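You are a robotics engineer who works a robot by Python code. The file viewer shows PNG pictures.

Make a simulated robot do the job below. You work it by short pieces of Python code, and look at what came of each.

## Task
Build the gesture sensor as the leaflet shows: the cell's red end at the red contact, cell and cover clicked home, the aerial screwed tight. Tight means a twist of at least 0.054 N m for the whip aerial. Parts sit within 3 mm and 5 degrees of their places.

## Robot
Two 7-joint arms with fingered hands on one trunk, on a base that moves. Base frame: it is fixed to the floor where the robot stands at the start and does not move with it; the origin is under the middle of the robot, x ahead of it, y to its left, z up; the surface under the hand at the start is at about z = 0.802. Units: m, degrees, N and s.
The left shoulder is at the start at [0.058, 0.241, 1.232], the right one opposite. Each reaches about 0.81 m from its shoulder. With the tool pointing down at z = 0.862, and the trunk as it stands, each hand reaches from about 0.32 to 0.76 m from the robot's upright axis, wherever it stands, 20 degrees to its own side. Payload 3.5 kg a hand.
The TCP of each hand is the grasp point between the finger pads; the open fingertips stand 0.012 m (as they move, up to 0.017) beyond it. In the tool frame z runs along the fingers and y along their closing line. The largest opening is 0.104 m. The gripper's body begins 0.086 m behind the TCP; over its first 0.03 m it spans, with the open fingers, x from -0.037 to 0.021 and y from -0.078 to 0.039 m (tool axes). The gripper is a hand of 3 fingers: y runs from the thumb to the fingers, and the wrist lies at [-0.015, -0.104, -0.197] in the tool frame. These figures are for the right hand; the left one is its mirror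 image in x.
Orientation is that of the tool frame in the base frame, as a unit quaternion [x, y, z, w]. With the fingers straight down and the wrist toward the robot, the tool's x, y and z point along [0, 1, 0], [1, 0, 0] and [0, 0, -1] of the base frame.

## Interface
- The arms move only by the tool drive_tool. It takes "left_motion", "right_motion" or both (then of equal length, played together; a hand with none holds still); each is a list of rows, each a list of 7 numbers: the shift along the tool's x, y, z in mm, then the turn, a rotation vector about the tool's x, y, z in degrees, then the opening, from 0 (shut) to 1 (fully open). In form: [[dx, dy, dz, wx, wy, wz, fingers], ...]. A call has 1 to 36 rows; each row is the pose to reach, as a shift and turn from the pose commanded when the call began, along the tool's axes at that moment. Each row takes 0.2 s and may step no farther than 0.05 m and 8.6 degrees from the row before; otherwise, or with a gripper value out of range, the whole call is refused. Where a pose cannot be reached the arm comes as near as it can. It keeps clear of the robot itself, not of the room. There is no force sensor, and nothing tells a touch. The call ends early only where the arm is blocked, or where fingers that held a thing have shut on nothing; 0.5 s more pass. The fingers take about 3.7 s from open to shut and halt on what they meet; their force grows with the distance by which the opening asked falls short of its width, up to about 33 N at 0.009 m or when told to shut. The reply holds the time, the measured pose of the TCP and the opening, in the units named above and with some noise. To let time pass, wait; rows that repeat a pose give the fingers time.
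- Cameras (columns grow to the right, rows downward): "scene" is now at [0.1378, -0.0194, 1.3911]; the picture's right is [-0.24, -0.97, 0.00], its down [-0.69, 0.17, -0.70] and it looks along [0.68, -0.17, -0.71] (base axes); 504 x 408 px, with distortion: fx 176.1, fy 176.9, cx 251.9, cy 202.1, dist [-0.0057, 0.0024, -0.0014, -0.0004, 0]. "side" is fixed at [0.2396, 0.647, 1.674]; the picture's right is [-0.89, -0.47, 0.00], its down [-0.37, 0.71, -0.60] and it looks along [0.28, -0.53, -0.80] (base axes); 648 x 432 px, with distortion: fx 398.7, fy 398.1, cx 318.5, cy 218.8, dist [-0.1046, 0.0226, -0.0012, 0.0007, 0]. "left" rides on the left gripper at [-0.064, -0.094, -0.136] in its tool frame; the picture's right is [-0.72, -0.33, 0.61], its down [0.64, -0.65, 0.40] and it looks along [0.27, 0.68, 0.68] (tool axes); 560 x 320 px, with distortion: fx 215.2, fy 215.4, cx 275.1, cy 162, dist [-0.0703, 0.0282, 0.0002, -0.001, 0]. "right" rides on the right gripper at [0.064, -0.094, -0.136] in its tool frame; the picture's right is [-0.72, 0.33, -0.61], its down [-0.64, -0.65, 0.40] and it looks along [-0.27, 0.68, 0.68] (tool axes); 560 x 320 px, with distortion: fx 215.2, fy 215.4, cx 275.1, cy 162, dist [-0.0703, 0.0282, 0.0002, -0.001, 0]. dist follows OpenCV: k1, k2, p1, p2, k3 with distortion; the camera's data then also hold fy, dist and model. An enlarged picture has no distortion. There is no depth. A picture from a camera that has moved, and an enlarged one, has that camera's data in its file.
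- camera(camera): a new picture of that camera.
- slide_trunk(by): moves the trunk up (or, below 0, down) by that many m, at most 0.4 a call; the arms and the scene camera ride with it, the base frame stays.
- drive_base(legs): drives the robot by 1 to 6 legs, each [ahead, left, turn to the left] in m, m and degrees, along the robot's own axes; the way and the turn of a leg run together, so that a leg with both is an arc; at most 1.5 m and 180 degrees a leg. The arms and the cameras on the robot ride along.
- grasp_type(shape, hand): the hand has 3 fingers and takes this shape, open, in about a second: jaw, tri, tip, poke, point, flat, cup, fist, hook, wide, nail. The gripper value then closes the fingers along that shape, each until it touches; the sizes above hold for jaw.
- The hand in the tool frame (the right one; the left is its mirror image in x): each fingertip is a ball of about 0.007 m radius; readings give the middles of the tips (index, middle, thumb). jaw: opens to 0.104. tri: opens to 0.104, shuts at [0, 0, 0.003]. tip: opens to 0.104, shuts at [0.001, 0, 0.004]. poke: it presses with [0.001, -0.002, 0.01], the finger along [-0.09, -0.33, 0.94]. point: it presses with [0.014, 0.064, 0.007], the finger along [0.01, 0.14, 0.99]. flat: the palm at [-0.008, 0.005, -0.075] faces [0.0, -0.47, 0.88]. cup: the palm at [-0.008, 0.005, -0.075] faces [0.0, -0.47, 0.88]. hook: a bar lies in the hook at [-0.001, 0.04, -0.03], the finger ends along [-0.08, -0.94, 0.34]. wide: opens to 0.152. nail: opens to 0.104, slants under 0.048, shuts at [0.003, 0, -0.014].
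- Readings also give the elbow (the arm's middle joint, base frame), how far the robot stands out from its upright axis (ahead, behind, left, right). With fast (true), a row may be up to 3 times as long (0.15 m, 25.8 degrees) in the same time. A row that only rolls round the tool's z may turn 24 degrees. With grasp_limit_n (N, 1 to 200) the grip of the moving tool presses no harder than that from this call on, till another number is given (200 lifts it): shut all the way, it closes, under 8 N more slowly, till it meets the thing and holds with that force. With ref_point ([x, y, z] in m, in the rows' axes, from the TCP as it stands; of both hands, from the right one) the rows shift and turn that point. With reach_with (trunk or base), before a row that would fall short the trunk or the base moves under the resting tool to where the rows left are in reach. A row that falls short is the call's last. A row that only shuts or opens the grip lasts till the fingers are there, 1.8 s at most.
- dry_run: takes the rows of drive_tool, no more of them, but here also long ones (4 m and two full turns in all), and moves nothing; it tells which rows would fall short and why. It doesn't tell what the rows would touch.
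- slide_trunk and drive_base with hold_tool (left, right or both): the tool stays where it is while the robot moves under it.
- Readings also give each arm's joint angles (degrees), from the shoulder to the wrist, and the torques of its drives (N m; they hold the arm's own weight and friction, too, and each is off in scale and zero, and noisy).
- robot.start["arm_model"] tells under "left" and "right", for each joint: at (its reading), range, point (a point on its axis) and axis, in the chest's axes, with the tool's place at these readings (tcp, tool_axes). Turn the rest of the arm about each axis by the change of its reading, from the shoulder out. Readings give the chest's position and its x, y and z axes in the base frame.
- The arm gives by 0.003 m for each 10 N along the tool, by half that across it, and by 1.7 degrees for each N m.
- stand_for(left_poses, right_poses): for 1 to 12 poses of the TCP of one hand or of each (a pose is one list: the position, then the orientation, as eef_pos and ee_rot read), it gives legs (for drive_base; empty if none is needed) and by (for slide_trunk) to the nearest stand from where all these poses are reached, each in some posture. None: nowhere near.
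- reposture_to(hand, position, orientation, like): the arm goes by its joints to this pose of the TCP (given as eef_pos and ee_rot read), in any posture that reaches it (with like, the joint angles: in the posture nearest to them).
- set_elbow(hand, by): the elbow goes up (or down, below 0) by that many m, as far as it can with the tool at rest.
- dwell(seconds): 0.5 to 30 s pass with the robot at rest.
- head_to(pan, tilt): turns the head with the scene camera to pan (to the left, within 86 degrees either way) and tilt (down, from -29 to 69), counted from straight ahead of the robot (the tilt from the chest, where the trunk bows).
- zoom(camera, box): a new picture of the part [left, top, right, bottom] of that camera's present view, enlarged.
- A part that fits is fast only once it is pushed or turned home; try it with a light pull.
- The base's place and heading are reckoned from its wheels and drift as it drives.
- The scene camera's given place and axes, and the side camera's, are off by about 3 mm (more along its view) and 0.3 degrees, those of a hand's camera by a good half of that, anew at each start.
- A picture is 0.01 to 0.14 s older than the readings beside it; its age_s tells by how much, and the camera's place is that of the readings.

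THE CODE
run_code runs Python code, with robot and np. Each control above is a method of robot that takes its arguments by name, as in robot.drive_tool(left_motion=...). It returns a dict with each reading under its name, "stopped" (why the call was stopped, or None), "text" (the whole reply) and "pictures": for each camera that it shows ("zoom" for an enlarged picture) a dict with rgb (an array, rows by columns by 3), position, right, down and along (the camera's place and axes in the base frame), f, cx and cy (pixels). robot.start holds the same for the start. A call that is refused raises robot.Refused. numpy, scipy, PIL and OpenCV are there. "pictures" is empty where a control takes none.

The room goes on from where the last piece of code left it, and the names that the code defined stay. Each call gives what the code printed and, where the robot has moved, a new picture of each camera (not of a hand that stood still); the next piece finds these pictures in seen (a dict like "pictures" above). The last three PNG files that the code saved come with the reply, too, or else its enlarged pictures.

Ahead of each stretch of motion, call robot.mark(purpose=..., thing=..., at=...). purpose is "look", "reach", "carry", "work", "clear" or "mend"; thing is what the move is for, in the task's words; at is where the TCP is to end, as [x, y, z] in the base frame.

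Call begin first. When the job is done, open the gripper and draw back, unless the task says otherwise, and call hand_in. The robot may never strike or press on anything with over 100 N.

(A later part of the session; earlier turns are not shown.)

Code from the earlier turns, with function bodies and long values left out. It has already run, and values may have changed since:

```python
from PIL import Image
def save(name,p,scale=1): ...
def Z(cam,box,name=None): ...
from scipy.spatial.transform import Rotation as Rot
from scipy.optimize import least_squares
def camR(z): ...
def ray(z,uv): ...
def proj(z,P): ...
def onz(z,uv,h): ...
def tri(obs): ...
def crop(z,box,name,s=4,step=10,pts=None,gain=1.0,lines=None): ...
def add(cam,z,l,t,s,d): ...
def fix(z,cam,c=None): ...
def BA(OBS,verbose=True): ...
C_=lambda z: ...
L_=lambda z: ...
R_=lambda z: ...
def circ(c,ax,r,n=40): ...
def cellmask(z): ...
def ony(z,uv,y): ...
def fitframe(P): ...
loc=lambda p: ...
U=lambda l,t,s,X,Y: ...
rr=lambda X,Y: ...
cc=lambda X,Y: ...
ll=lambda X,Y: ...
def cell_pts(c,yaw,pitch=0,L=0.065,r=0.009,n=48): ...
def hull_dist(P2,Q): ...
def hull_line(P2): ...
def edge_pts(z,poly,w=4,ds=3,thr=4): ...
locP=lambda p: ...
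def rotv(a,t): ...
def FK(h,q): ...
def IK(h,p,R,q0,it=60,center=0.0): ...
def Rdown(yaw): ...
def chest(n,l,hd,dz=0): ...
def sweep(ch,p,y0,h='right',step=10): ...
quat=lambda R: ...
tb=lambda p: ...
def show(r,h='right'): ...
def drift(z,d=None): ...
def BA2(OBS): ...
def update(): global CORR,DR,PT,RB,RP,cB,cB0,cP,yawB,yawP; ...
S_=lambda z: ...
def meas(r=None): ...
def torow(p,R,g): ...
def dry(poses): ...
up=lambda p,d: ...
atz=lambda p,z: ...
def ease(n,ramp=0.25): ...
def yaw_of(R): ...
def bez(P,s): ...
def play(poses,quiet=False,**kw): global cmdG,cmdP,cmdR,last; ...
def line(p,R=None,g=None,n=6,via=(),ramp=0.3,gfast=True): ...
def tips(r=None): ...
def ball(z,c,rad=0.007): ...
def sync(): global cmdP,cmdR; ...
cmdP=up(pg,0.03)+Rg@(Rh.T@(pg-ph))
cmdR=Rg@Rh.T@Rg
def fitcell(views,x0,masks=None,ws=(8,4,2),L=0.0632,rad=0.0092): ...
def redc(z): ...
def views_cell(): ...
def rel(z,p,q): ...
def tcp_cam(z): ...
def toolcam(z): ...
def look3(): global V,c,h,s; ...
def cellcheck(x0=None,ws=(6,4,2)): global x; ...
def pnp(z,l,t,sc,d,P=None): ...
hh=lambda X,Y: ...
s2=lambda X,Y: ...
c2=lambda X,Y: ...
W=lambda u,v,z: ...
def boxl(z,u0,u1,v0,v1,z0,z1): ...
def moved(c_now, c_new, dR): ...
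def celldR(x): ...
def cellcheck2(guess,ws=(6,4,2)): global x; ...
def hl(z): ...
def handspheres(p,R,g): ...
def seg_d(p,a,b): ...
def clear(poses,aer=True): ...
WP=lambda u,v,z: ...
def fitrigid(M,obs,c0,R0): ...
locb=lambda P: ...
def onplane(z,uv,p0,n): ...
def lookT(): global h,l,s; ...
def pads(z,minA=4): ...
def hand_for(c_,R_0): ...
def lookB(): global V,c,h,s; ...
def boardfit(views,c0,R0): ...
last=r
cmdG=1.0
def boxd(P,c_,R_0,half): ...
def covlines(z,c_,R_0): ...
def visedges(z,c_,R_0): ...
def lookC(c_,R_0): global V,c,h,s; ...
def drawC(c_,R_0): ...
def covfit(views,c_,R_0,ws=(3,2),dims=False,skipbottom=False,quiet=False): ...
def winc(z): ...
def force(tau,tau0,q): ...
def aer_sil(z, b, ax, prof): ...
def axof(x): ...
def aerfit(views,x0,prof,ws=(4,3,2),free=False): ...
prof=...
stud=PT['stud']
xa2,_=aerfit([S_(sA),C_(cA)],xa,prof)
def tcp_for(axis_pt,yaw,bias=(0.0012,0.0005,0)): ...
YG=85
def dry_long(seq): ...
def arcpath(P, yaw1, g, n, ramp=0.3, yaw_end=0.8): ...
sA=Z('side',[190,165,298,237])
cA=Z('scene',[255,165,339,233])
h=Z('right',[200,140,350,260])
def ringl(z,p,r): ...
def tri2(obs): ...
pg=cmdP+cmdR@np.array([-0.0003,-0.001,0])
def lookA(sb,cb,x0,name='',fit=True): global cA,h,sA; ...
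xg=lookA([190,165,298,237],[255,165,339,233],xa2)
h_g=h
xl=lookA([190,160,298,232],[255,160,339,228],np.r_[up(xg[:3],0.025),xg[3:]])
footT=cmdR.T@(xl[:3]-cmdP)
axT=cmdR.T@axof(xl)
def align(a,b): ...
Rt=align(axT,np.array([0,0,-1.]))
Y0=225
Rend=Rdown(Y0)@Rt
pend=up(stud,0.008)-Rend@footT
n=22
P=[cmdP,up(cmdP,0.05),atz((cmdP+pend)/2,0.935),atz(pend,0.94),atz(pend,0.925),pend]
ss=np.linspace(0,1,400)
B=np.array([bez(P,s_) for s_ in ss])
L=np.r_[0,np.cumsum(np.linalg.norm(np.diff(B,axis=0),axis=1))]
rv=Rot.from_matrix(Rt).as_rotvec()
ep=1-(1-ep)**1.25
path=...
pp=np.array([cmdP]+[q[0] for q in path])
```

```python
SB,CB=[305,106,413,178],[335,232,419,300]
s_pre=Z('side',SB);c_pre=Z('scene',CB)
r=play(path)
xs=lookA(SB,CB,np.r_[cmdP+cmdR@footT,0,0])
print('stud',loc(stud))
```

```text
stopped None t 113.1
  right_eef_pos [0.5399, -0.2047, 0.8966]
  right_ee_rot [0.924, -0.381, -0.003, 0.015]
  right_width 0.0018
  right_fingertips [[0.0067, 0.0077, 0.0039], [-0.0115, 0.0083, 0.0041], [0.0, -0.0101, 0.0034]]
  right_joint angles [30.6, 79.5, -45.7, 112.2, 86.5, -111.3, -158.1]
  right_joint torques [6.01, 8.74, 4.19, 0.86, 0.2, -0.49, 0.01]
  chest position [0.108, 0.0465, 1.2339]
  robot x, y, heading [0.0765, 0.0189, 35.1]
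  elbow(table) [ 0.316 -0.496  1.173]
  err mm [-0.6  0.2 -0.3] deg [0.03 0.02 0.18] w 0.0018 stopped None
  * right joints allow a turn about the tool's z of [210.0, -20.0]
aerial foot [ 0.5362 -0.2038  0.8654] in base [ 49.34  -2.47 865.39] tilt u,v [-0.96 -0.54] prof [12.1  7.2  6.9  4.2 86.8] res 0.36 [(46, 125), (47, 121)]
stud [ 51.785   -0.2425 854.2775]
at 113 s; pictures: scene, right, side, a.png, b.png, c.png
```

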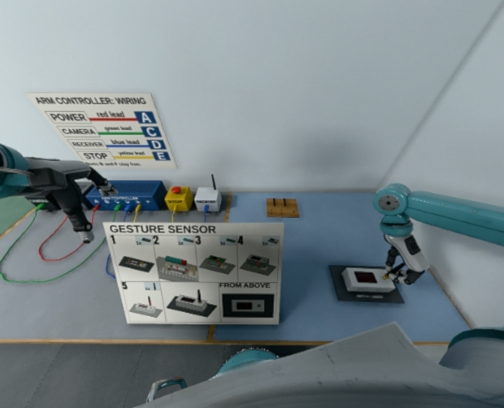

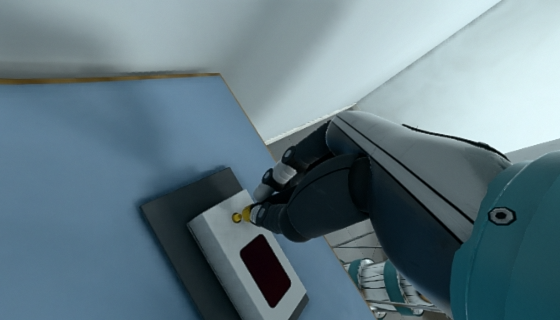

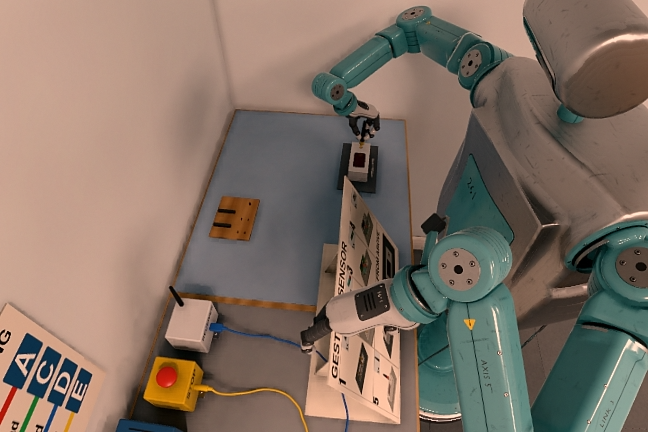

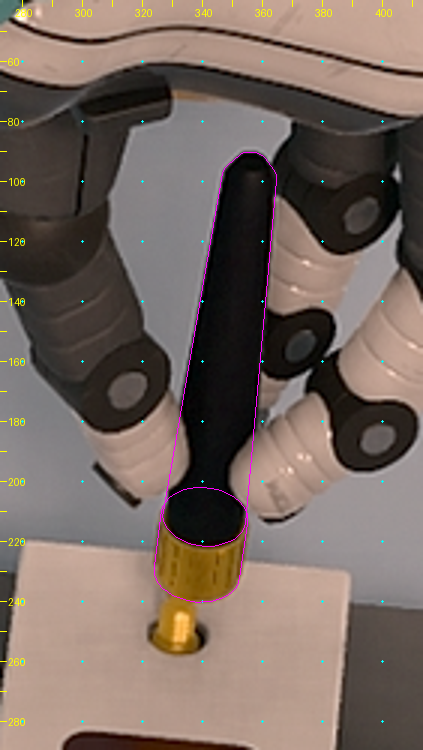

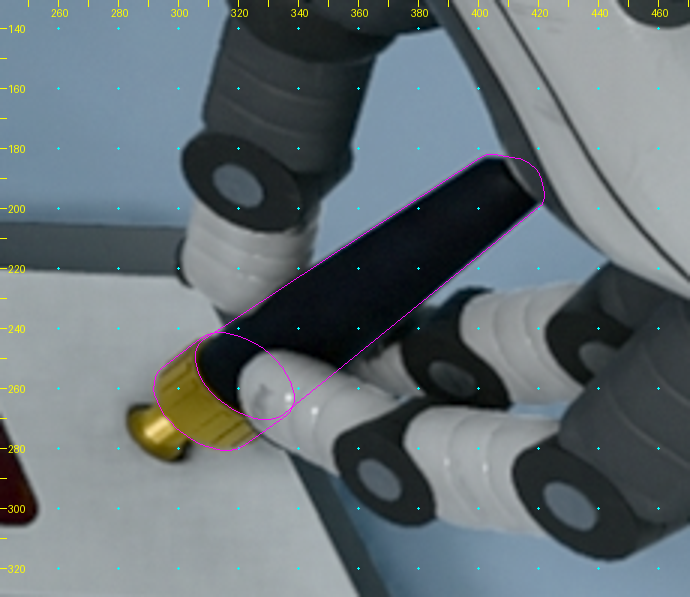

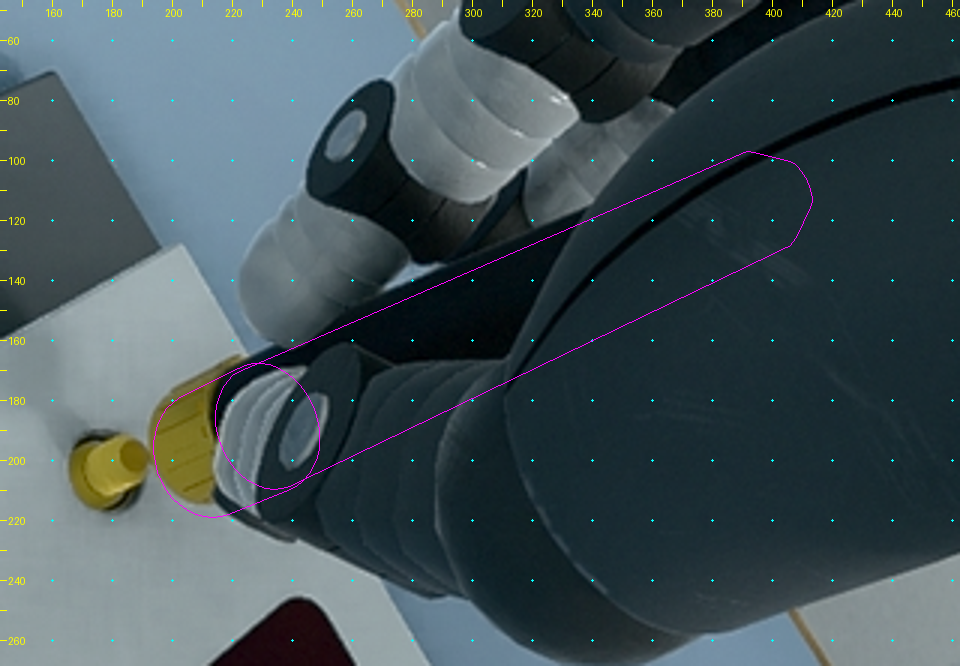

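```python
ez=np.array([0,0,1.])
def studl(z,st=stud): return [proj(z,circ(st,ez,0.0025)),hull_line(proj(z,np.vstack([circ(st,ez,0.0025),circ(up(st,-0.006),ez,0.0025)]))),proj(z,circ(atz(st,0.8484),ez,0.007))]
for z,nm in ((S_(s_pre),'a.png'),(C_(c_pre),'b.png'),(R_(h),'c.png')):
    u0,v0=proj(z,np.array([up(stud,-0.004)]))[0].astype(int)
    crop(z,(u0-35,v0-30,u0+35,v0+30),nm,10,step=5,lines=studl(z),gain=1.2)
```

```text
at 113 s; pictures: a.png, b.png, c.png
```

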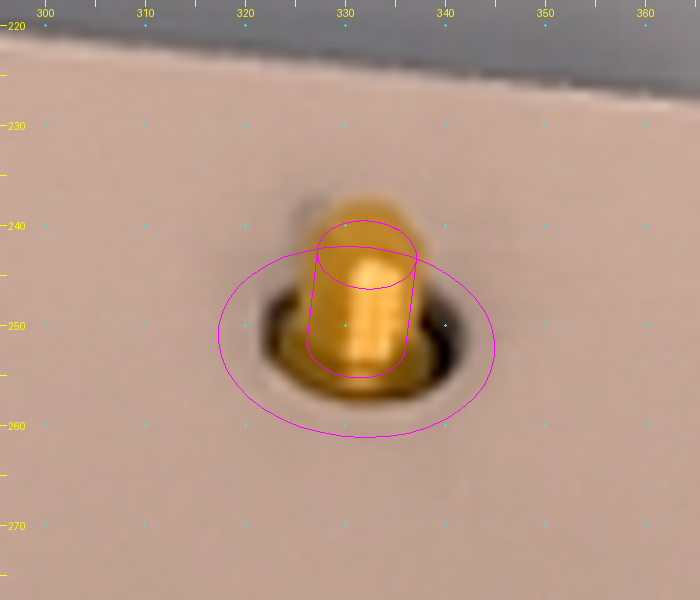

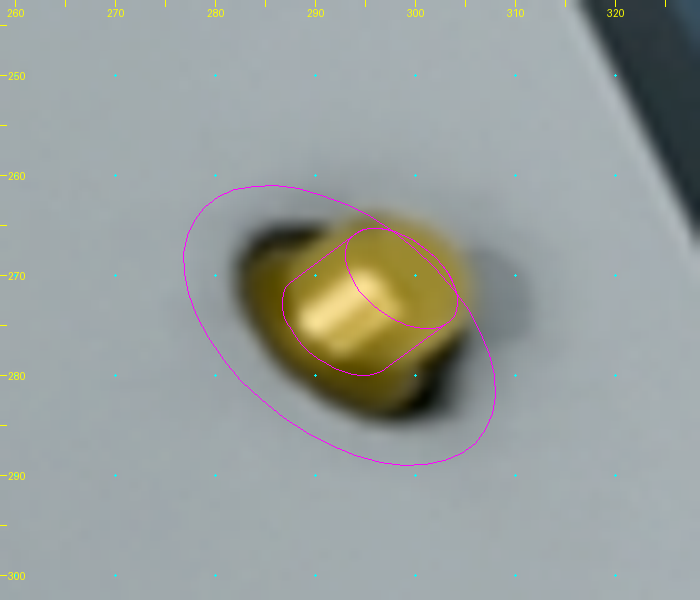

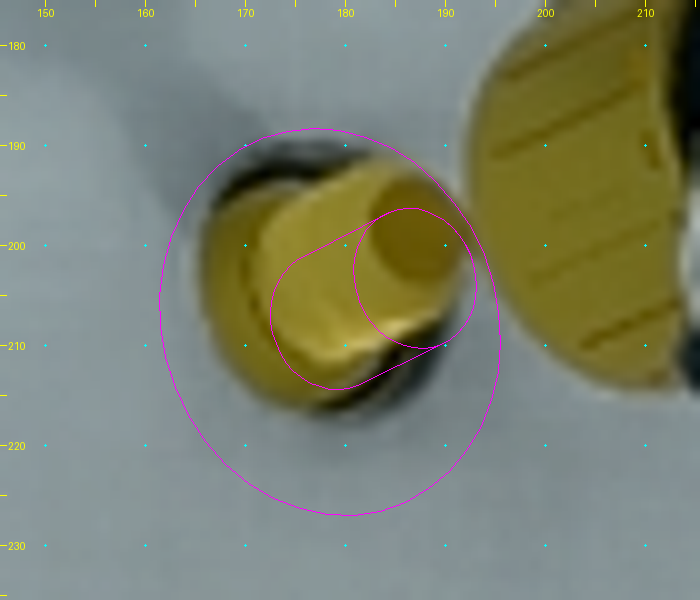

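```python
SU,SV=51.9,-0.2
p1,R1=moved(xs[:3],W(SU,SV,856.8),align(axof(xs),ez))
r=play(line(p1,R1,n=3,via=[atz(p1,cmdP[2]-0.002)],ramp=0.5),quiet=True)
xs1=lookA(SB,CB,np.r_[W(SU,SV,856.8),0,0]);print(last['right_fingertips'],last['right_joint torques'])
```

```text
err mm [-1.3 -1.4  1.1] deg [-0.2   0.09  0.06] w 0.0019 stopped None
aerial foot [ 0.5389 -0.2068  0.8563] in base [ 53.08  -0.87 856.29] tilt u,v [-0.39  0.08] prof [12.1  7.2  6.9  4.2 86.8] res 0.3 [(45, 122), (47, 124)]
[[0.0067, 0.0077, 0.0039], [-0.0115, 0.0083, 0.0041], [0.0013, -0.0107, 0.0031]] [6.56, 8.74, 4.36, 0.96, 0.2, -0.47, 0.1]
at 114 s; pictures: scene, right, side, a.png, b.png, c.png
```

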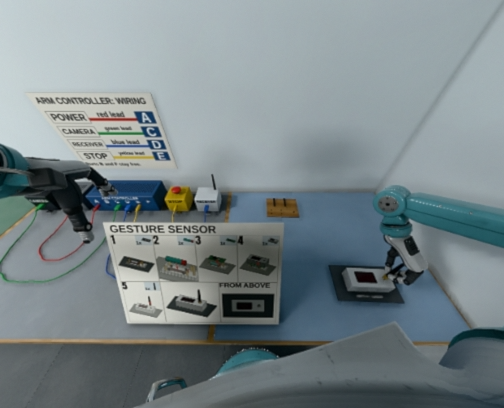

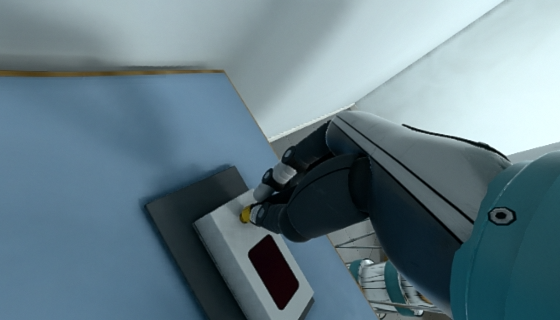

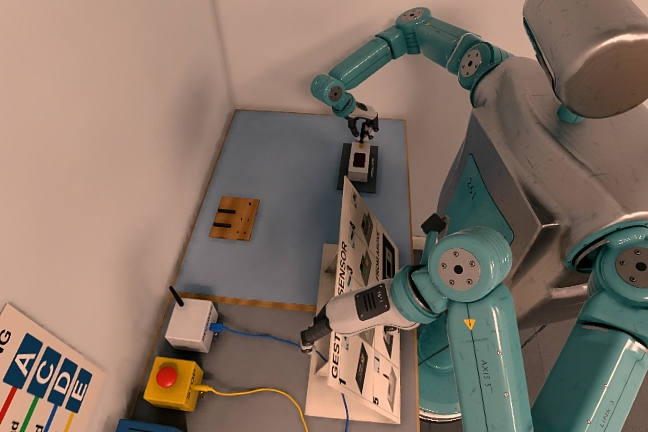

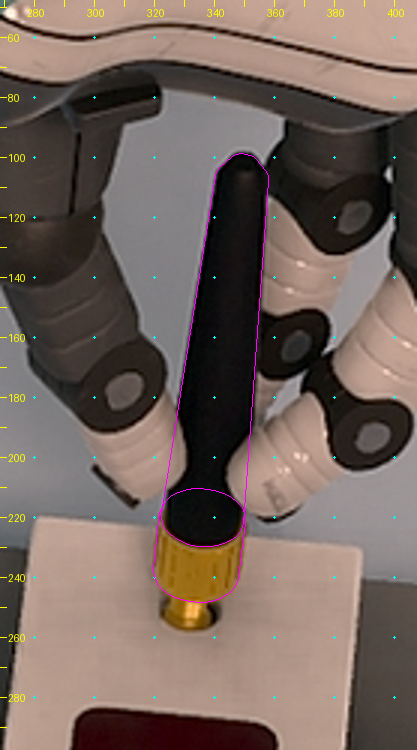

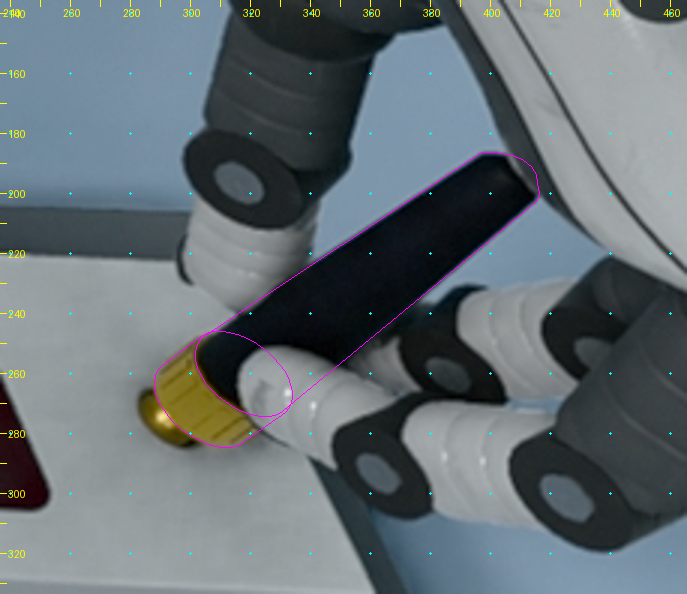

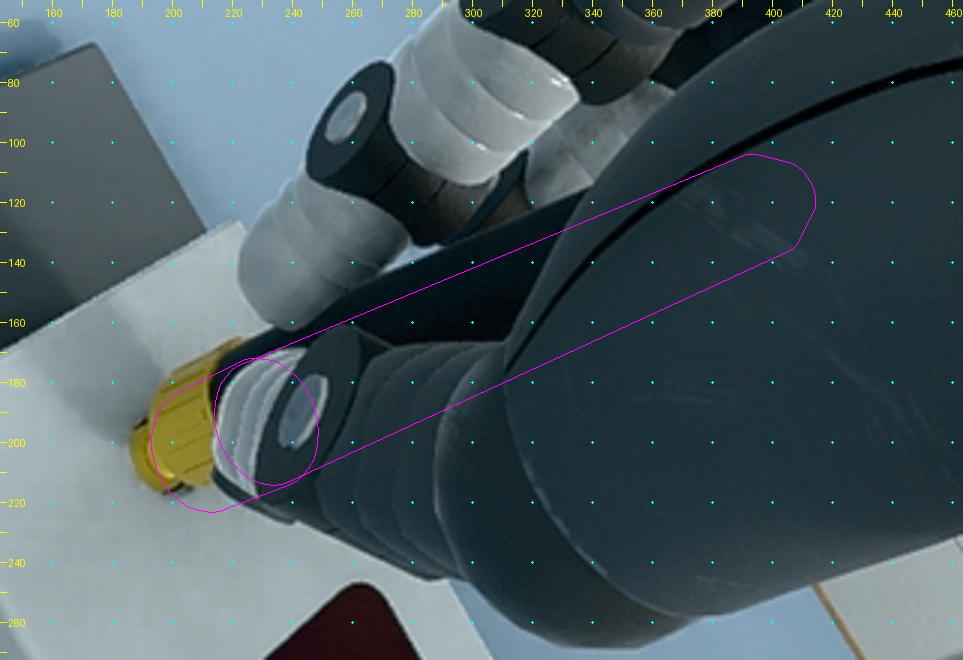

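```python
def holefit(views,x0,ws=(2,1.5)):
    x=np.array(x0,float)
    for w in ws:
        E=[]
        for z in views:
            e=edge_pts(z,hull_line(proj(z,circ(atz(x[:2],0.8484),ez,x[2]))),w,ds=1,thr=9)
            S2=proj(z,np.vstack([circ(atz(stud,0.8555),ez,0.0033),circ(atz(stud,0.848),ez,0.0033)]));E.append(e[hull_dist(S2,e)>1.5])
        s_=least_squares(lambda y:np.concatenate([hull_dist(proj(z,circ(atz(y[:2],0.8484),ez,y[2])),e) for z,e in zip(views,E)]),x,loss='cauchy',f_scale=0.4,x_scale=.001);x=s_.x
    print('hole',loc(atz(x[:2],0.8484)).round(2),'r',round(x[2]*1000,2),np.median(abs(s_.fun)).round(2));return x
for vv in ([S_(s_pre)],[C_(c_pre)],[S_(s_pre),C_(c_pre)]): hole=holefit(vv,[*stud[:2],0.005])
def shifted(z,d):
    z=dict(z);z['position']=np.array(z['position'])+d;return z
hz=Z('right',[225,195,281,227]);zz=R_(hz)
crop(zz,(60,20,400,318),'c.png',3,step=10,lines=[proj(zz,circ(atz(hole[:2],0.8484),ez,hole[2]))]+[hull_line(q) for q in aer_sil(zz,xs1[:3],axof(xs1),prof)],gain=1.2)
for i in range(3): aerfit([S_(Z('side',SB)),C_(Z('scene',CB))],xs1,prof)
```

```text
hole [ 52.19  -0.5  848.4 ] r 5.15 0.04
hole [ 52.15  -0.21 848.4 ] r 5.05 0.05
hole [ 52.1   -0.31 848.4 ] r 5.04 0.21
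aerial foot [ 0.539  -0.2069  0.8562] in base [ 53.18  -0.87 856.21] tilt u,v [-0.47  0.08] prof [12.1  7.2  6.9  4.2 86.8] res 0.27 [(46, 122), (48, 123)]
aerial foot [ 0.5389 -0.2068  0.8563] in base [ 53.1   -0.88 856.29] tilt u,v [-0.4   0.09] prof [12.1  7.2  6.9  4.2 86.8] res 0.31 [(46, 121), (48, 124)]
aerial foot [ 0.539  -0.2068  0.8562] in base [ 53.15  -0.88 856.25] tilt u,v [-0.46  0.09] prof [12.1  7.2  6.9  4.2 86.8] res 0.27 [(46, 120), (47, 123)]
at 114 s; pictures: c.png
```

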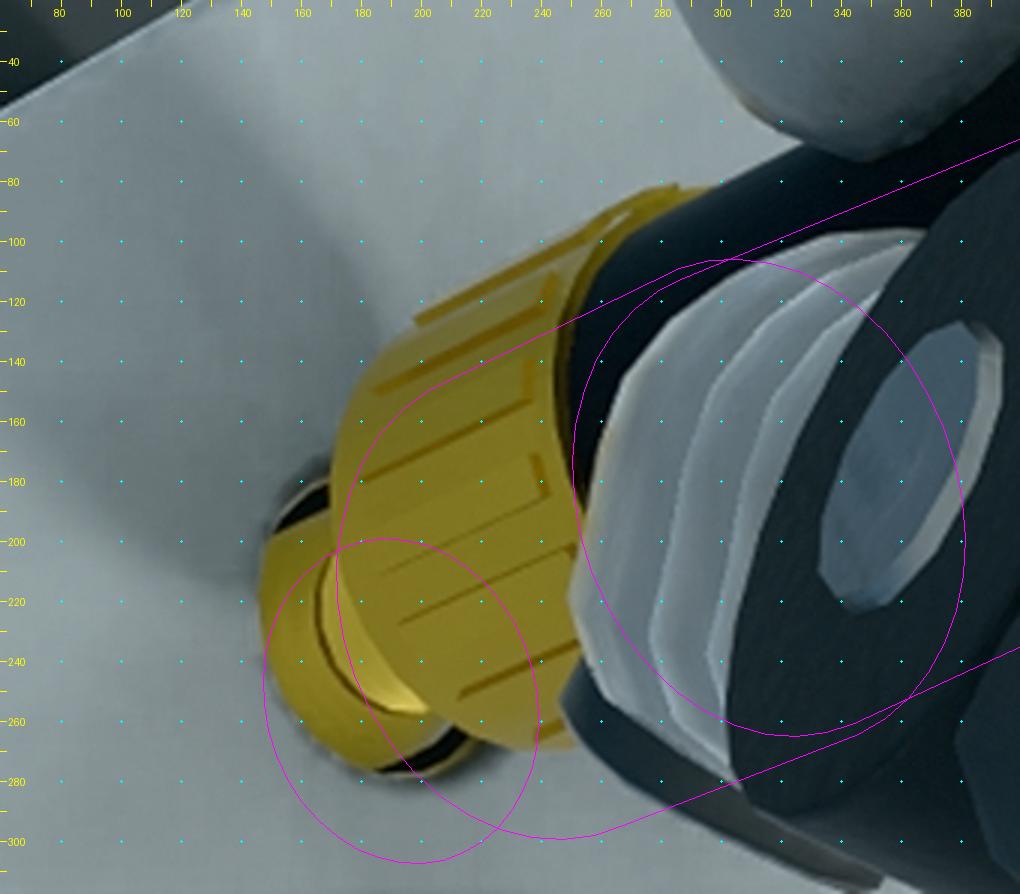

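```python
tau0=np.array(last['right_joint torques'])
p1,R1=moved(xs1[:3],W(52.0,-0.25,851.0),align(axof(xs1),ez))
z0=cmdP[2];dz=p1[2]-z0
r=play([(atz(p1,z0+dz*f_),R1,0.0) for f_ in (0.08,0.35,0.75,1.0)],quiet=True)
xs2=lookA(SB,CB,np.r_[W(SU,SV,851.5),0,0]);print(last['right_fingertips'],last['right_joint torques'],force(last['right_joint torques'],tau0,last['right_joint angles']))
hz2=Z('right',[225,195,281,227]);Image.fromarray(np.vstack([hz['rgb'],hz2['rgb']]).astype(np.uint8)).save('c.png')
```

```text
err mm [-2.1 -1.4  1.4] deg [-0.25  0.27  0.06] w 0.0035 stopped None
aerial foot [ 0.5393 -0.2054  0.8537] in base [ 51.9   -0.12 853.66] tilt u,v [0.12 0.17] prof [12.1  7.2  6.9  4.2 86.8] res 0.29 [(44, 126), (47, 119)]
[[0.0067, 0.0077, 0.0039], [-0.0113, 0.0082, 0.0028], [0.0013, -0.0081, 0.0028]] [6.81, 7.2, 4.06, 0.26, -0.07, 0.21, -0.07] [ 1.3  1.1 -4.4]
at 115 s; pictures: scene, right, side, a.png, b.png, c.png
```

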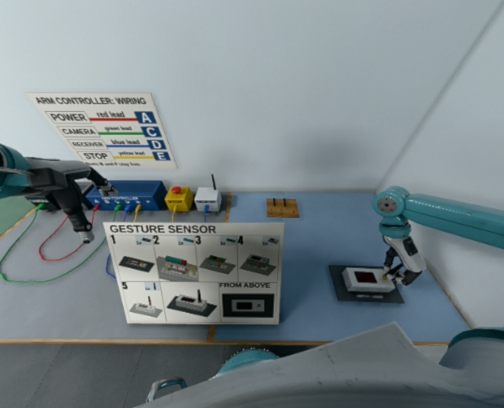

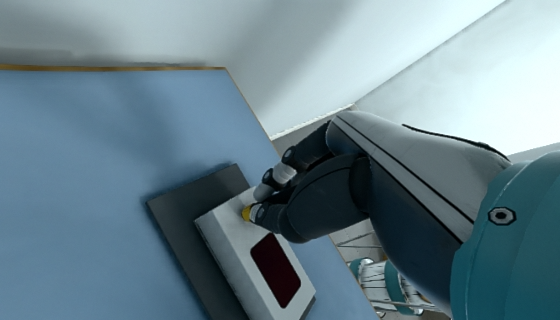

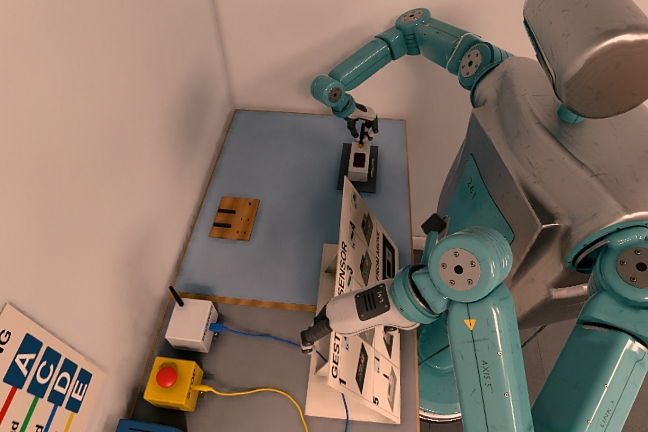

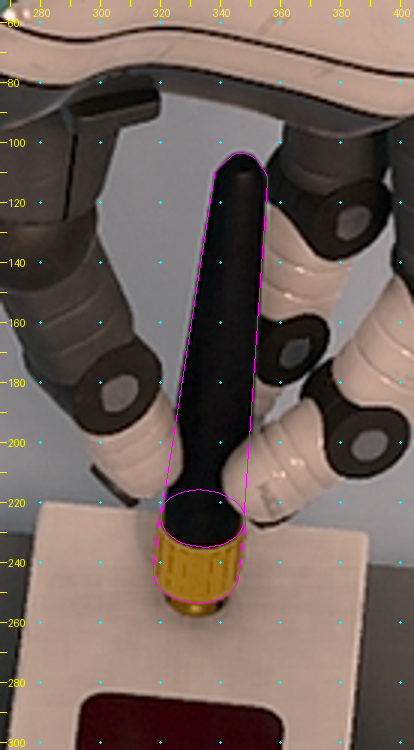

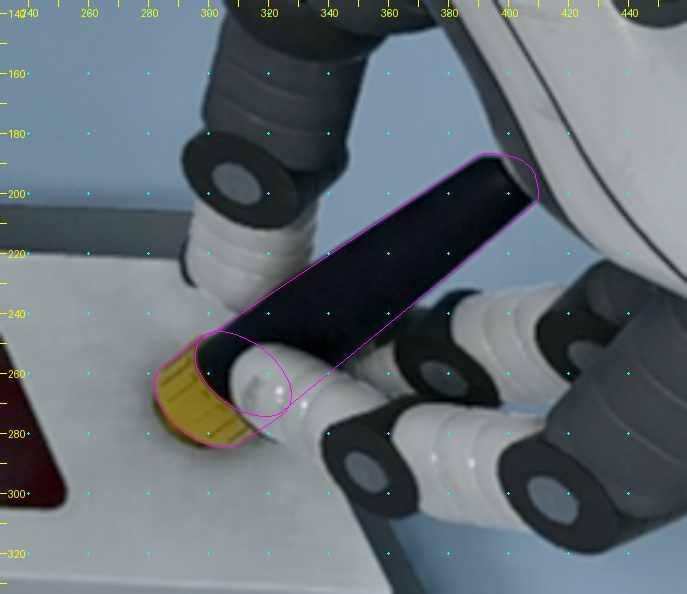

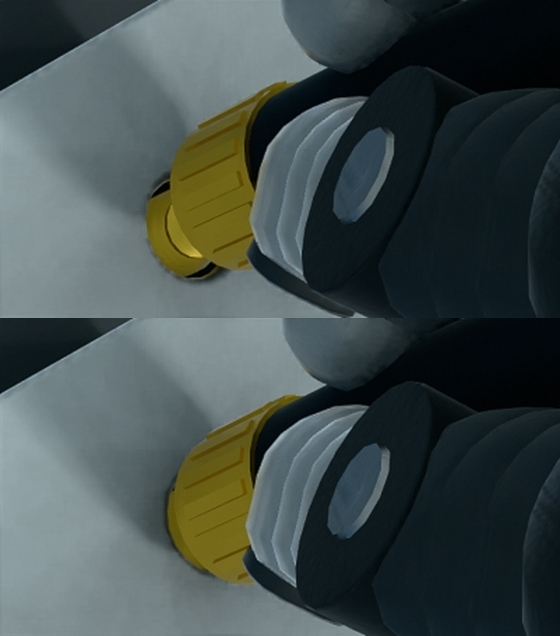

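```python
gp=xs2[:3]+axof(xs2)*0.028
print('grip point in cmd tool',(cmdR.T@(gp-cmdP)*1000).round(2))
a_true=np.array([-0.0026,0.0009,0.004]);print('delta',((gp-(cmdP+cmdR@a_true))*1000).round(2))
dd=[]
for i in range(8):
    rr=robot.camera(camera='right');dd.append(np.r_[np.array(rr['right_eef_pos'])-cmdP] if 'right_eef_pos' in rr else tcp_cam(rr['pictures']['right'])[0]-cmdP)
print((np.array(dd)*1000).round(1))
print('tool z',cmdR[:,2].round(3))
def screw(ctr,deg,dz,n,g=0.0,ramp=0.2,shift=(0,0,0)):
    out=[]
    for e in ease(n,ramp):
        Q=rotv(ez,np.radians(-deg*e));out.append((ctr+Q@(cmdP-ctr)+[0,0,dz*e]+np.array(shift)*e,Q@cmdR,g))
    return out
```

```text
grip point in cmd tool [-3.78  3.05  1.47]
delta [-2.27 -0.68  2.61]
[[-2.6 -2.8  1.5]
 [-2.6 -2.8  1.5]
 [-2.6 -2.8  1.5]
 [-2.6 -2.8  1.5]
 [-2.6 -2.8  1.5]
 [-2.6 -2.8  1.5]
 [-2.6 -2.8  1.5]
 [-2.6 -2.8  1.5]]
tool z [-0.032 -0.006 -0.999]
at 115 s; pictures: none, as the robot has not moved
```

```python
ctr=W(51.9,-0.15,880)+[0.0016,0.0007,0]
def yawnow(): return yaw_of(cmdR)%360
HZ=[hz2]
def look2(x0):
    global hz2
    x=lookA(SB,CB,x0);print('yaw',round(yawnow(),1),'cmdz',cmdP[2].round(4),last['right_fingertips'],last['right_joint torques'],last['right_joint angles'])
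    hz2=Z('right',[225,195,281,227]);HZ.append(hz2);Image.fromarray(np.vstack([HZ[-2]['rgb'],hz2['rgb']]).astype(np.uint8)).save('c.png')
    return x
path=screw(ctr,95,-0.0004,14)
robot.mark(purpose='work',thing='whip aerial',at=[float(v) for v in path[-1][0]])
r=play(path,quiet=True)
xs3=look2(xs2)
```

```text
err mm [-0.2 -0.8  1.5] deg [ 0.05 -0.11 -0.15] w 0.0032 stopped None
aerial foot [ 0.5393 -0.2053  0.8532] in base [ 51.84  -0.02 853.15] tilt u,v [1.74 0.14] prof [12.1  7.2  6.9  4.2 86.8] res 0.48 [(46, 85), (52, 77)]
yaw 130.0 cmdz 0.8826 [[0.0067, 0.0077, 0.0039], [-0.0127, 0.007, 0.0023], [0.0014, -0.0099, 0.003]] [4.35, 9.4, 2.94, -0.16, 0.54, 0.23, 0.01] [17.6, 102.5, -56.6, 100.8, 144.2, -57.2, -125.8]
at 118 s; pictures: scene, right, side, a.png, b.png, c.png
```

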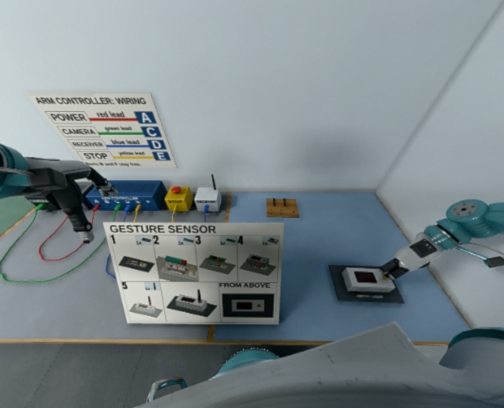

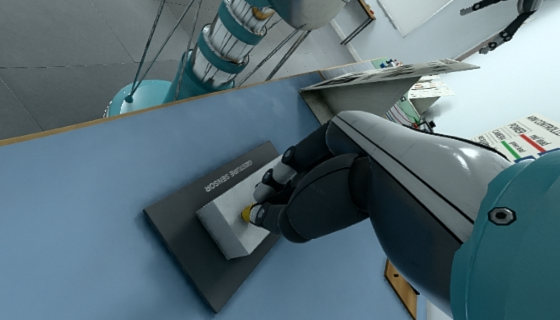

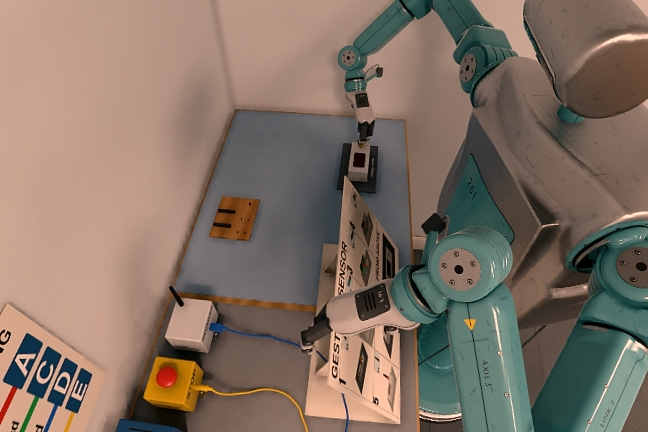

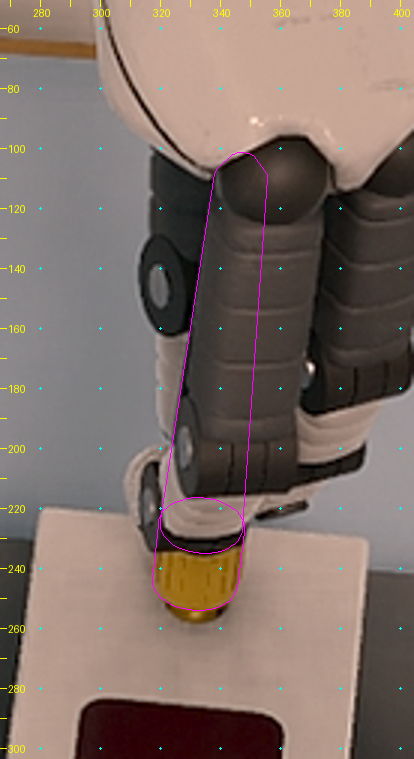

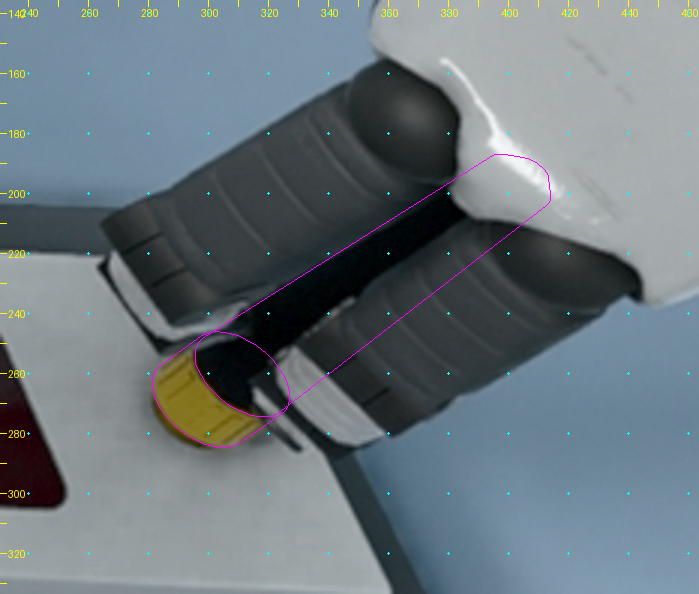

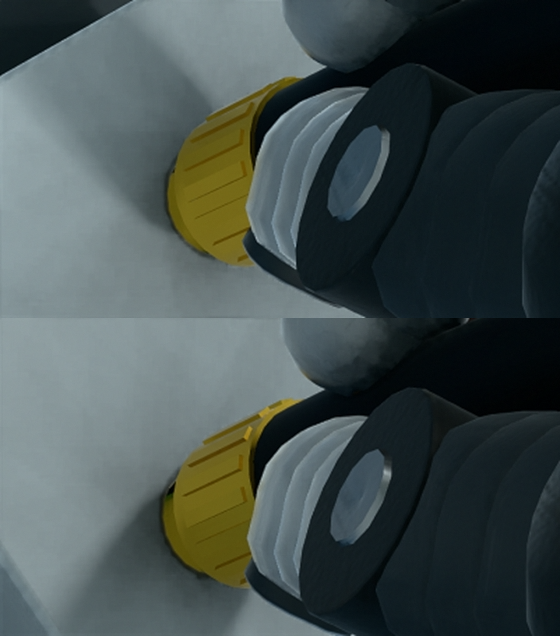

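```python
show(last)
path=screw(ctr,115,-0.0005,17);clear(path);d=dry(path)
```

```text
stopped None t 118.3
  right_eef_pos [0.5391, -0.2088, 0.8841]
  right_ee_rot [-0.341, 0.94, 0.016, 0.005]
  right_width 0.0032
  right_fingertips [[0.0067, 0.0077, 0.0039], [-0.0127, 0.007, 0.0023], [0.0014, -0.0099, 0.003]]
  right_joint angles [17.6, 102.5, -56.6, 100.8, 144.2, -57.2, -125.8]
  right_joint torques [4.35, 9.4, 2.94, -0.16, 0.54, 0.23, 0.01]
  chest position [0.1062, 0.0467, 1.235]
  robot x, y, heading [0.0765, 0.0188, 35.1]
  elbow(table) [ 0.275 -0.512  1.276]
{'aer': np.float64(0.312), 'leaf': np.float64(0.236), 'back': np.float64(0.355), 'right': np.float64(0.057)}
every row is in reach
right fingertips at the last pose, as now bent (base frame): [[0.542, -0.193, 0.878], [0.547, -0.212, 0.879], [0.528, -0.203, 0.879]]
at 118 s; pictures: scene, side
```

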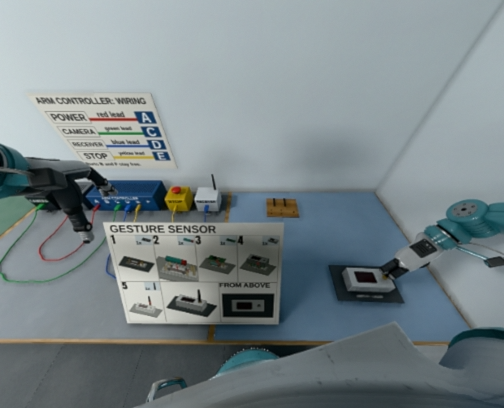

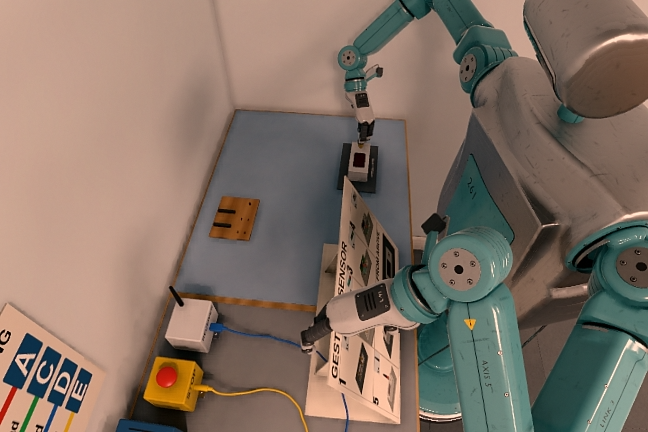

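```python
def simq(path):
    q=np.array(last['right_joint angles'],float);Rch=np.array(last['chest axes']).T;pc=np.array(last['chest position'])
    for p,R,g in path:
        for it in range(20):
            pp,RR,pts,axs=FK('right',q)
            e=np.r_[Rch.T@(p-pc)-pp,Rot.from_matrix(Rch.T@R@RR.T).as_rotvec()]
            J=np.vstack([np.cross(axs,pp-pts).T,np.array(axs).T]);q+=np.degrees(np.linalg.pinv(J)@e)*0.5
        print(round(yaw_of(R)%360),q.round(0),tb(pc+Rch@pts[3]).round(3))
simq(path)
```

```text
128 [  18.  102.  -57.  101.  145.  -56. -125.] [ 0.274 -0.512  1.276]
123 [  18.  104.  -59.  102.  149.  -53. -125.] [ 0.271 -0.512  1.283]
116 [  19.  106.  -63.  104.  154.  -47. -124.] [ 0.267 -0.512  1.291]
108 [  20.  107.  -67.  106.  160.  -42. -124.] [ 0.262 -0.511  1.299]
100 [  22.  109.  -71.  108.  166.  -36. -124.] [ 0.255 -0.511  1.306]
92 [  24.  110.  -75.  111.  171.  -31. -124.] [ 0.248 -0.511  1.311]
84 [  28.  112.  -79.  114.  177.  -25. -125.] [ 0.239 -0.512  1.314]
76 [  32.  113.  -84.  117.  183.  -19. -125.] [ 0.229 -0.513  1.315]
69 [  38.  114.  -90.  120.  188.  -13. -126.] [ 0.216 -0.515  1.313]
61 [  46.  115.  -96.  123.  193.   -6. -126.] [ 0.2   -0.517  1.308]
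53 [  55.  116. -103.  127.  195.    1. -126.] [ 0.181 -0.519  1.298]
45 [  64.  117. -110.  130.  196.    9. -123.] [ 0.162 -0.52   1.285]
37 [  73.  119. -116.  133.  195.   18. -119.] [ 0.146 -0.52   1.27 ]
29 [  80.  120. -122.  135.  193.   26. -113.] [ 0.135 -0.52   1.256]
22 [  85.  121. -125.  138.  191.   34. -108.] [ 0.13  -0.519  1.243]
17 [  88.  121. -128.  139.  190.   40. -104.] [ 0.128 -0.519  1.235]
15 [  89.  121. -129.  139.  190.   42. -103.] [ 0.129 -0.519  1.232]
at 118 s; pictures: none, as the robot has not moved
```

```python
def simq(path):
    q=np.array(last['right_joint angles'],float);Rch=np.array(last['chest axes']).T;pc=np.array(last['chest position'])
    for p,R,g in path:
        q,e=IK('right',Rch.T@(p-pc),Rch.T@R,q);pts=FK('right',q)[2]
        print(round(yaw_of(R)%360),q.round(0),tb(pc+Rch@pts[3]).round(3),round(e,4))
simq(path)
print(last["right joints allow a turn about the tool's z of"])
```

```text
128 [  18.  102.  -57.  101.  145.  -56. -125.] [ 0.274 -0.512  1.276] 0.0
123 [  18.  104.  -59.  102.  149.  -53. -125.] [ 0.271 -0.512  1.283] 0.0
116 [  19.  106.  -63.  104.  154.  -47. -124.] [ 0.267 -0.512  1.291] 0.0
108 [  20.  107.  -67.  106.  160.  -42. -124.] [ 0.262 -0.511  1.299] 0.0
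100 [  24.  109.  -72.  108.  164.  -36. -123.] [ 0.253 -0.512  1.304] 0.0
92 [  33.  110.  -81.  111.  164.  -31. -118.] [ 0.236 -0.515  1.302] 0.0
84 [  40.  111.  -87.  114.  164.  -26. -113.] [ 0.222 -0.517  1.302] 0.0
76 [  46.  113.  -93.  117.  164.  -20. -108.] [ 0.208 -0.518  1.301] 0.0
69 [  49.  114.  -97.  120.  164.  -13. -104.] [ 0.198 -0.519  1.3  ] 0.0
61 [  52.  115. -100.  123.  164.   -6.  -99.] [ 0.189 -0.519  1.3  ] 0.0
53 [  53.  116. -102.  127.  164.    1.  -94.] [ 0.184 -0.519  1.3  ] 0.0
45 [  53.  116. -103.  130.  164.    9.  -88.] [ 0.183 -0.519  1.301] 0.0
37 [  52.  116. -103.  133.  164.   18.  -82.] [ 0.186 -0.518  1.301] 0.0
29 [  48.  114. -101.  135.  164.   26.  -75.] [ 0.196 -0.518  1.303] 0.0
22 [ 40. 113. -95. 138. 164.  35. -67.] [ 0.214 -0.516  1.307] 0.0001
17 [ 29. 112. -87. 139. 164.  41. -60.] [ 0.234 -0.513  1.312] 0.0001
15 [ 24. 112. -83. 139. 164.  43. -57.] [ 0.243 -0.511  1.314] 0.0
[120.0, -110.0]
at 118 s; pictures: none, as the robot has not moved
```

```python
def dry_yaws(ys):
    P_=[]
    for y in ys:
        Q=rotv(ez,np.radians(y-yawnow()));P_.append((ctr+Q@(cmdP-ctr),Q@cmdR,cmdG))
    return dry(P_)
d=dry_yaws(list(range(120,19,-10))+list(range(30,231,10)))
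if 'every row is in reach' in d['text']:
    path=screw(ctr,110,-0.0006,18)
    robot.mark(purpose='work',thing='whip aerial',at=[float(v) for v in path[-1][0]])
    r=play(path)
    xs4=look2(np.r_[xs3[:3],0,0])
```

```text
every row is in reach
right fingertips at the last pose, as now bent (base frame): [[0.544, -0.215, 0.878], [0.529, -0.203, 0.88], [0.55, -0.198, 0.879]]
stopped None t 122.2
  right_eef_pos [0.5384, -0.2041, 0.8831]
  right_ee_rot [0.573, 0.819, 0.006, 0.018]
  right_width 0.0031
  right_fingertips [[0.0066, 0.0057, 0.0033], [-0.0124, 0.0078, 0.003], [-0.0001, -0.0104, 0.0029]]
  right_joint angles [34.0, 113.0, -91.0, 138.7, 162.8, 37.8, -63.4]
  right_joint torques [0.83, 5.6, 1.86, 1.81, -0.07, -0.41, 0.13]
  chest position [0.1062, 0.0467, 1.2352]
  robot x, y, heading [0.0765, 0.0189, 35.1]
  elbow(table) [ 0.222 -0.515  1.311]
  err mm [ 0.1 -1.9  1.1] deg [-0.17 -0.26  0.02] w 0.0031 stopped None
  * right joints allow a turn about the tool's z of [0.0, -230.0]
aerial foot [ 0.5395 -0.2057  0.8528] in base [ 52.3    0.05 852.8 ] tilt u,v [-0.28 -0.07] prof [12.1  7.2  6.9  4.2 86.8] res 0.28 [(47, 131), (46, 115)]
yaw 20.0 cmdz 0.882 [[0.0066, 0.0057, 0.0033], [-0.0124, 0.0078, 0.003], [-0.0001, -0.0104, 0.0029]] [0.83, 5.6, 1.86, 1.81, -0.07, -0.41, 0.13] [34.0, 113.0, -91.0, 138.7, 162.8, 37.8, -63.4]
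at 122 s; pictures: scene, right, side, a.png, b.png, c.png
```

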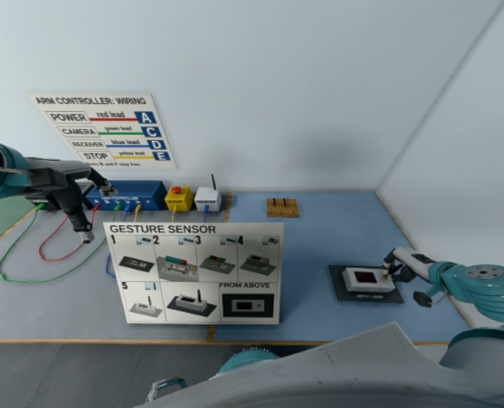

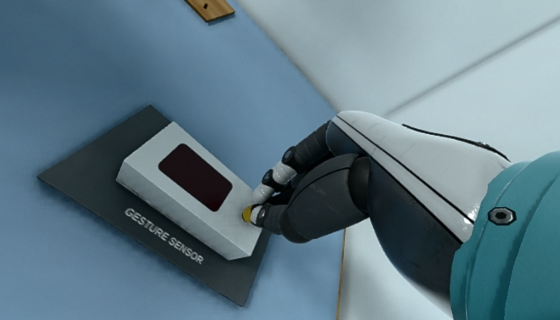

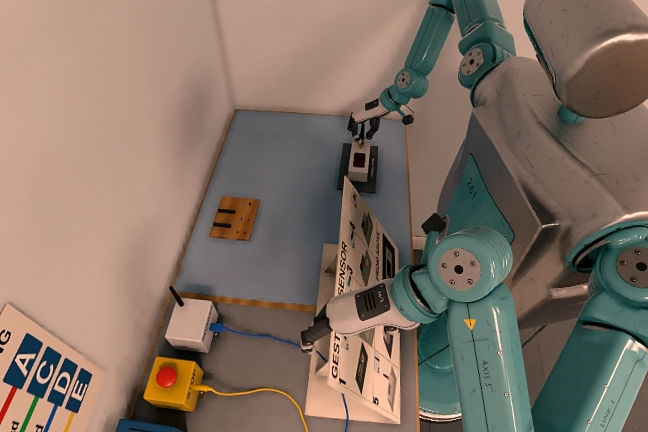

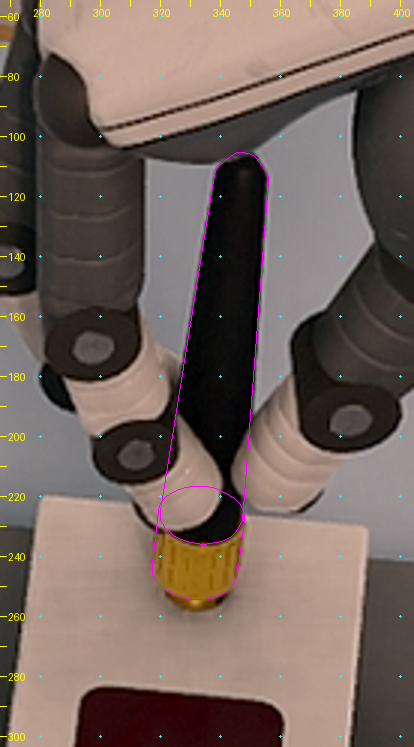

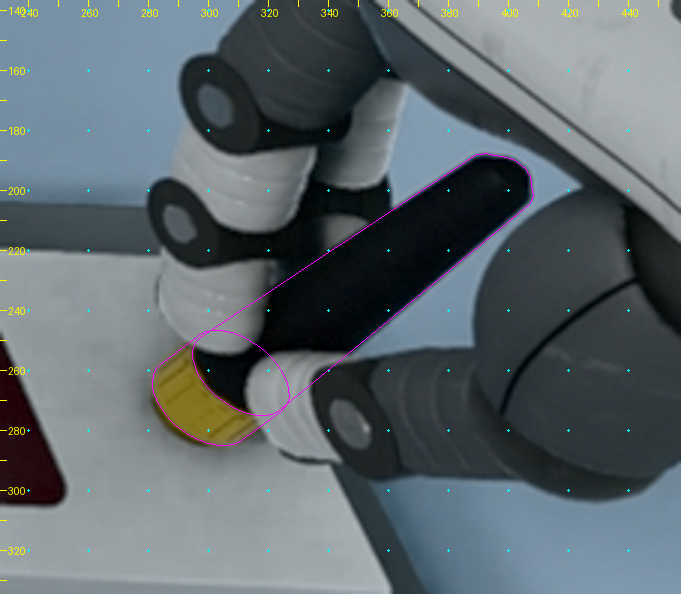

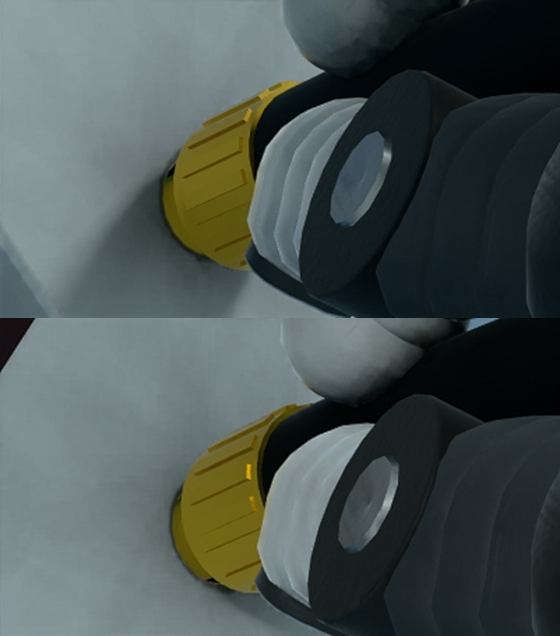

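```python
def nutedge(n=4):
    out=[]
    for i in range(n):
        a=Z('side',SB)['rgb'].astype(float);v=a[226:246,330:338,0].mean(1);lo,hi=v[:4].mean(),v[-5:].mean()
        out.append(246-0.5-((v-lo)/(hi-lo)).clip(0,1).sum())
    print('nut top edge row',np.round(out,2));return np.mean(out)
E=[nutedge()]
def play2(poses,quiet=True,**kw):
    global cmdP,cmdR,cmdG,last
    rows=[];prev=np.zeros(3)
    for q in poses:
        row=list(torow(*q));v=np.array(row[3:6]);n_=np.linalg.norm(v)
        if n_>90:
            alt=v-360*v/n_
            if np.linalg.norm(alt-prev)<np.linalg.norm(v-prev): v=alt
        prev=v;row[3:6]=[float(t) for t in v];rows.append(row)
    r=robot.drive_tool(right_motion=rows,**kw);last=r
    cmdP,cmdR,cmdG=np.array(poses[-1][0],float),poses[-1][1],poses[-1][2]
    p,R=meas();print('  err mm',((p-cmdP)*1000).round(1),'deg',np.degrees(Rot.from_matrix(R@cmdR.T).as_rotvec()).round(2),'w',r['right_width'],'stopped',r['stopped'])
    return r
print('axis in cmd tool',(cmdR.T@(atz(ctr,cmdP[2]-0.004)-cmdP)*1000).round(1))
aT=np.array([-0.0026,0.0014,0])
def at_yaw(y,z): return atz(ctr,z)-Rdown(y)@aT,Rdown(y)
def windback(y1,z1,n=19):
    y0=yawnow();p0,R0=at_yaw(y0,cmdP[2]);dp=cmdP-p0;rv=Rot.from_matrix(R0.T@cmdR).as_rotvec()
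    out=[(cmdP.copy(),cmdR,0.17)]
    for i,e in enumerate(ease(n,0.3)):
        k=max(0,1-(i+1)/2);p,R=at_yaw(y0+(y1-y0)*e,z1+(cmdP[2]-z1)*k)
        out.append((p+dp*k,R@Rot.from_rotvec(rv*k).as_matrix(),0.28 if i<n-2 else 0.2))
    return out
path=windback(230,0.883);print(np.diff(np.unwrap([yaw_of(q[1]) for q in path],period=360)).round(1))
d=dry(path[1:])
```

```text
nut top edge row [235.2  235.23 235.15 235.19]
axis in cmd tool [-3.2  1.4  4.1]
[ 1.9  5.7  9.  11.6 13.3 14.1 14.1 14.1 14.1 14.1 14.1 14.1 14.1 14.1 13.3 11.6  9.   5.7  1.9]
right hand would fall short: row 15, 16, 17, 18, 19 (row 15: joint 6, 7 at its end (1 is at the shoulder); short by 0.001 m and 63.0 degrees; another posture of the arm reaches the last pose; with reach_with the robot looks for a place from which the rows are in reach)
right fingertips at the last pose, as now bent (base frame): [[0.544, -0.214, 0.88], [0.528, -0.204, 0.88], [0.549, -0.197, 0.88]]
at 122 s; pictures: scene, side, 397_zoom.png, 398_zoom.png, 399_zoom.png
```

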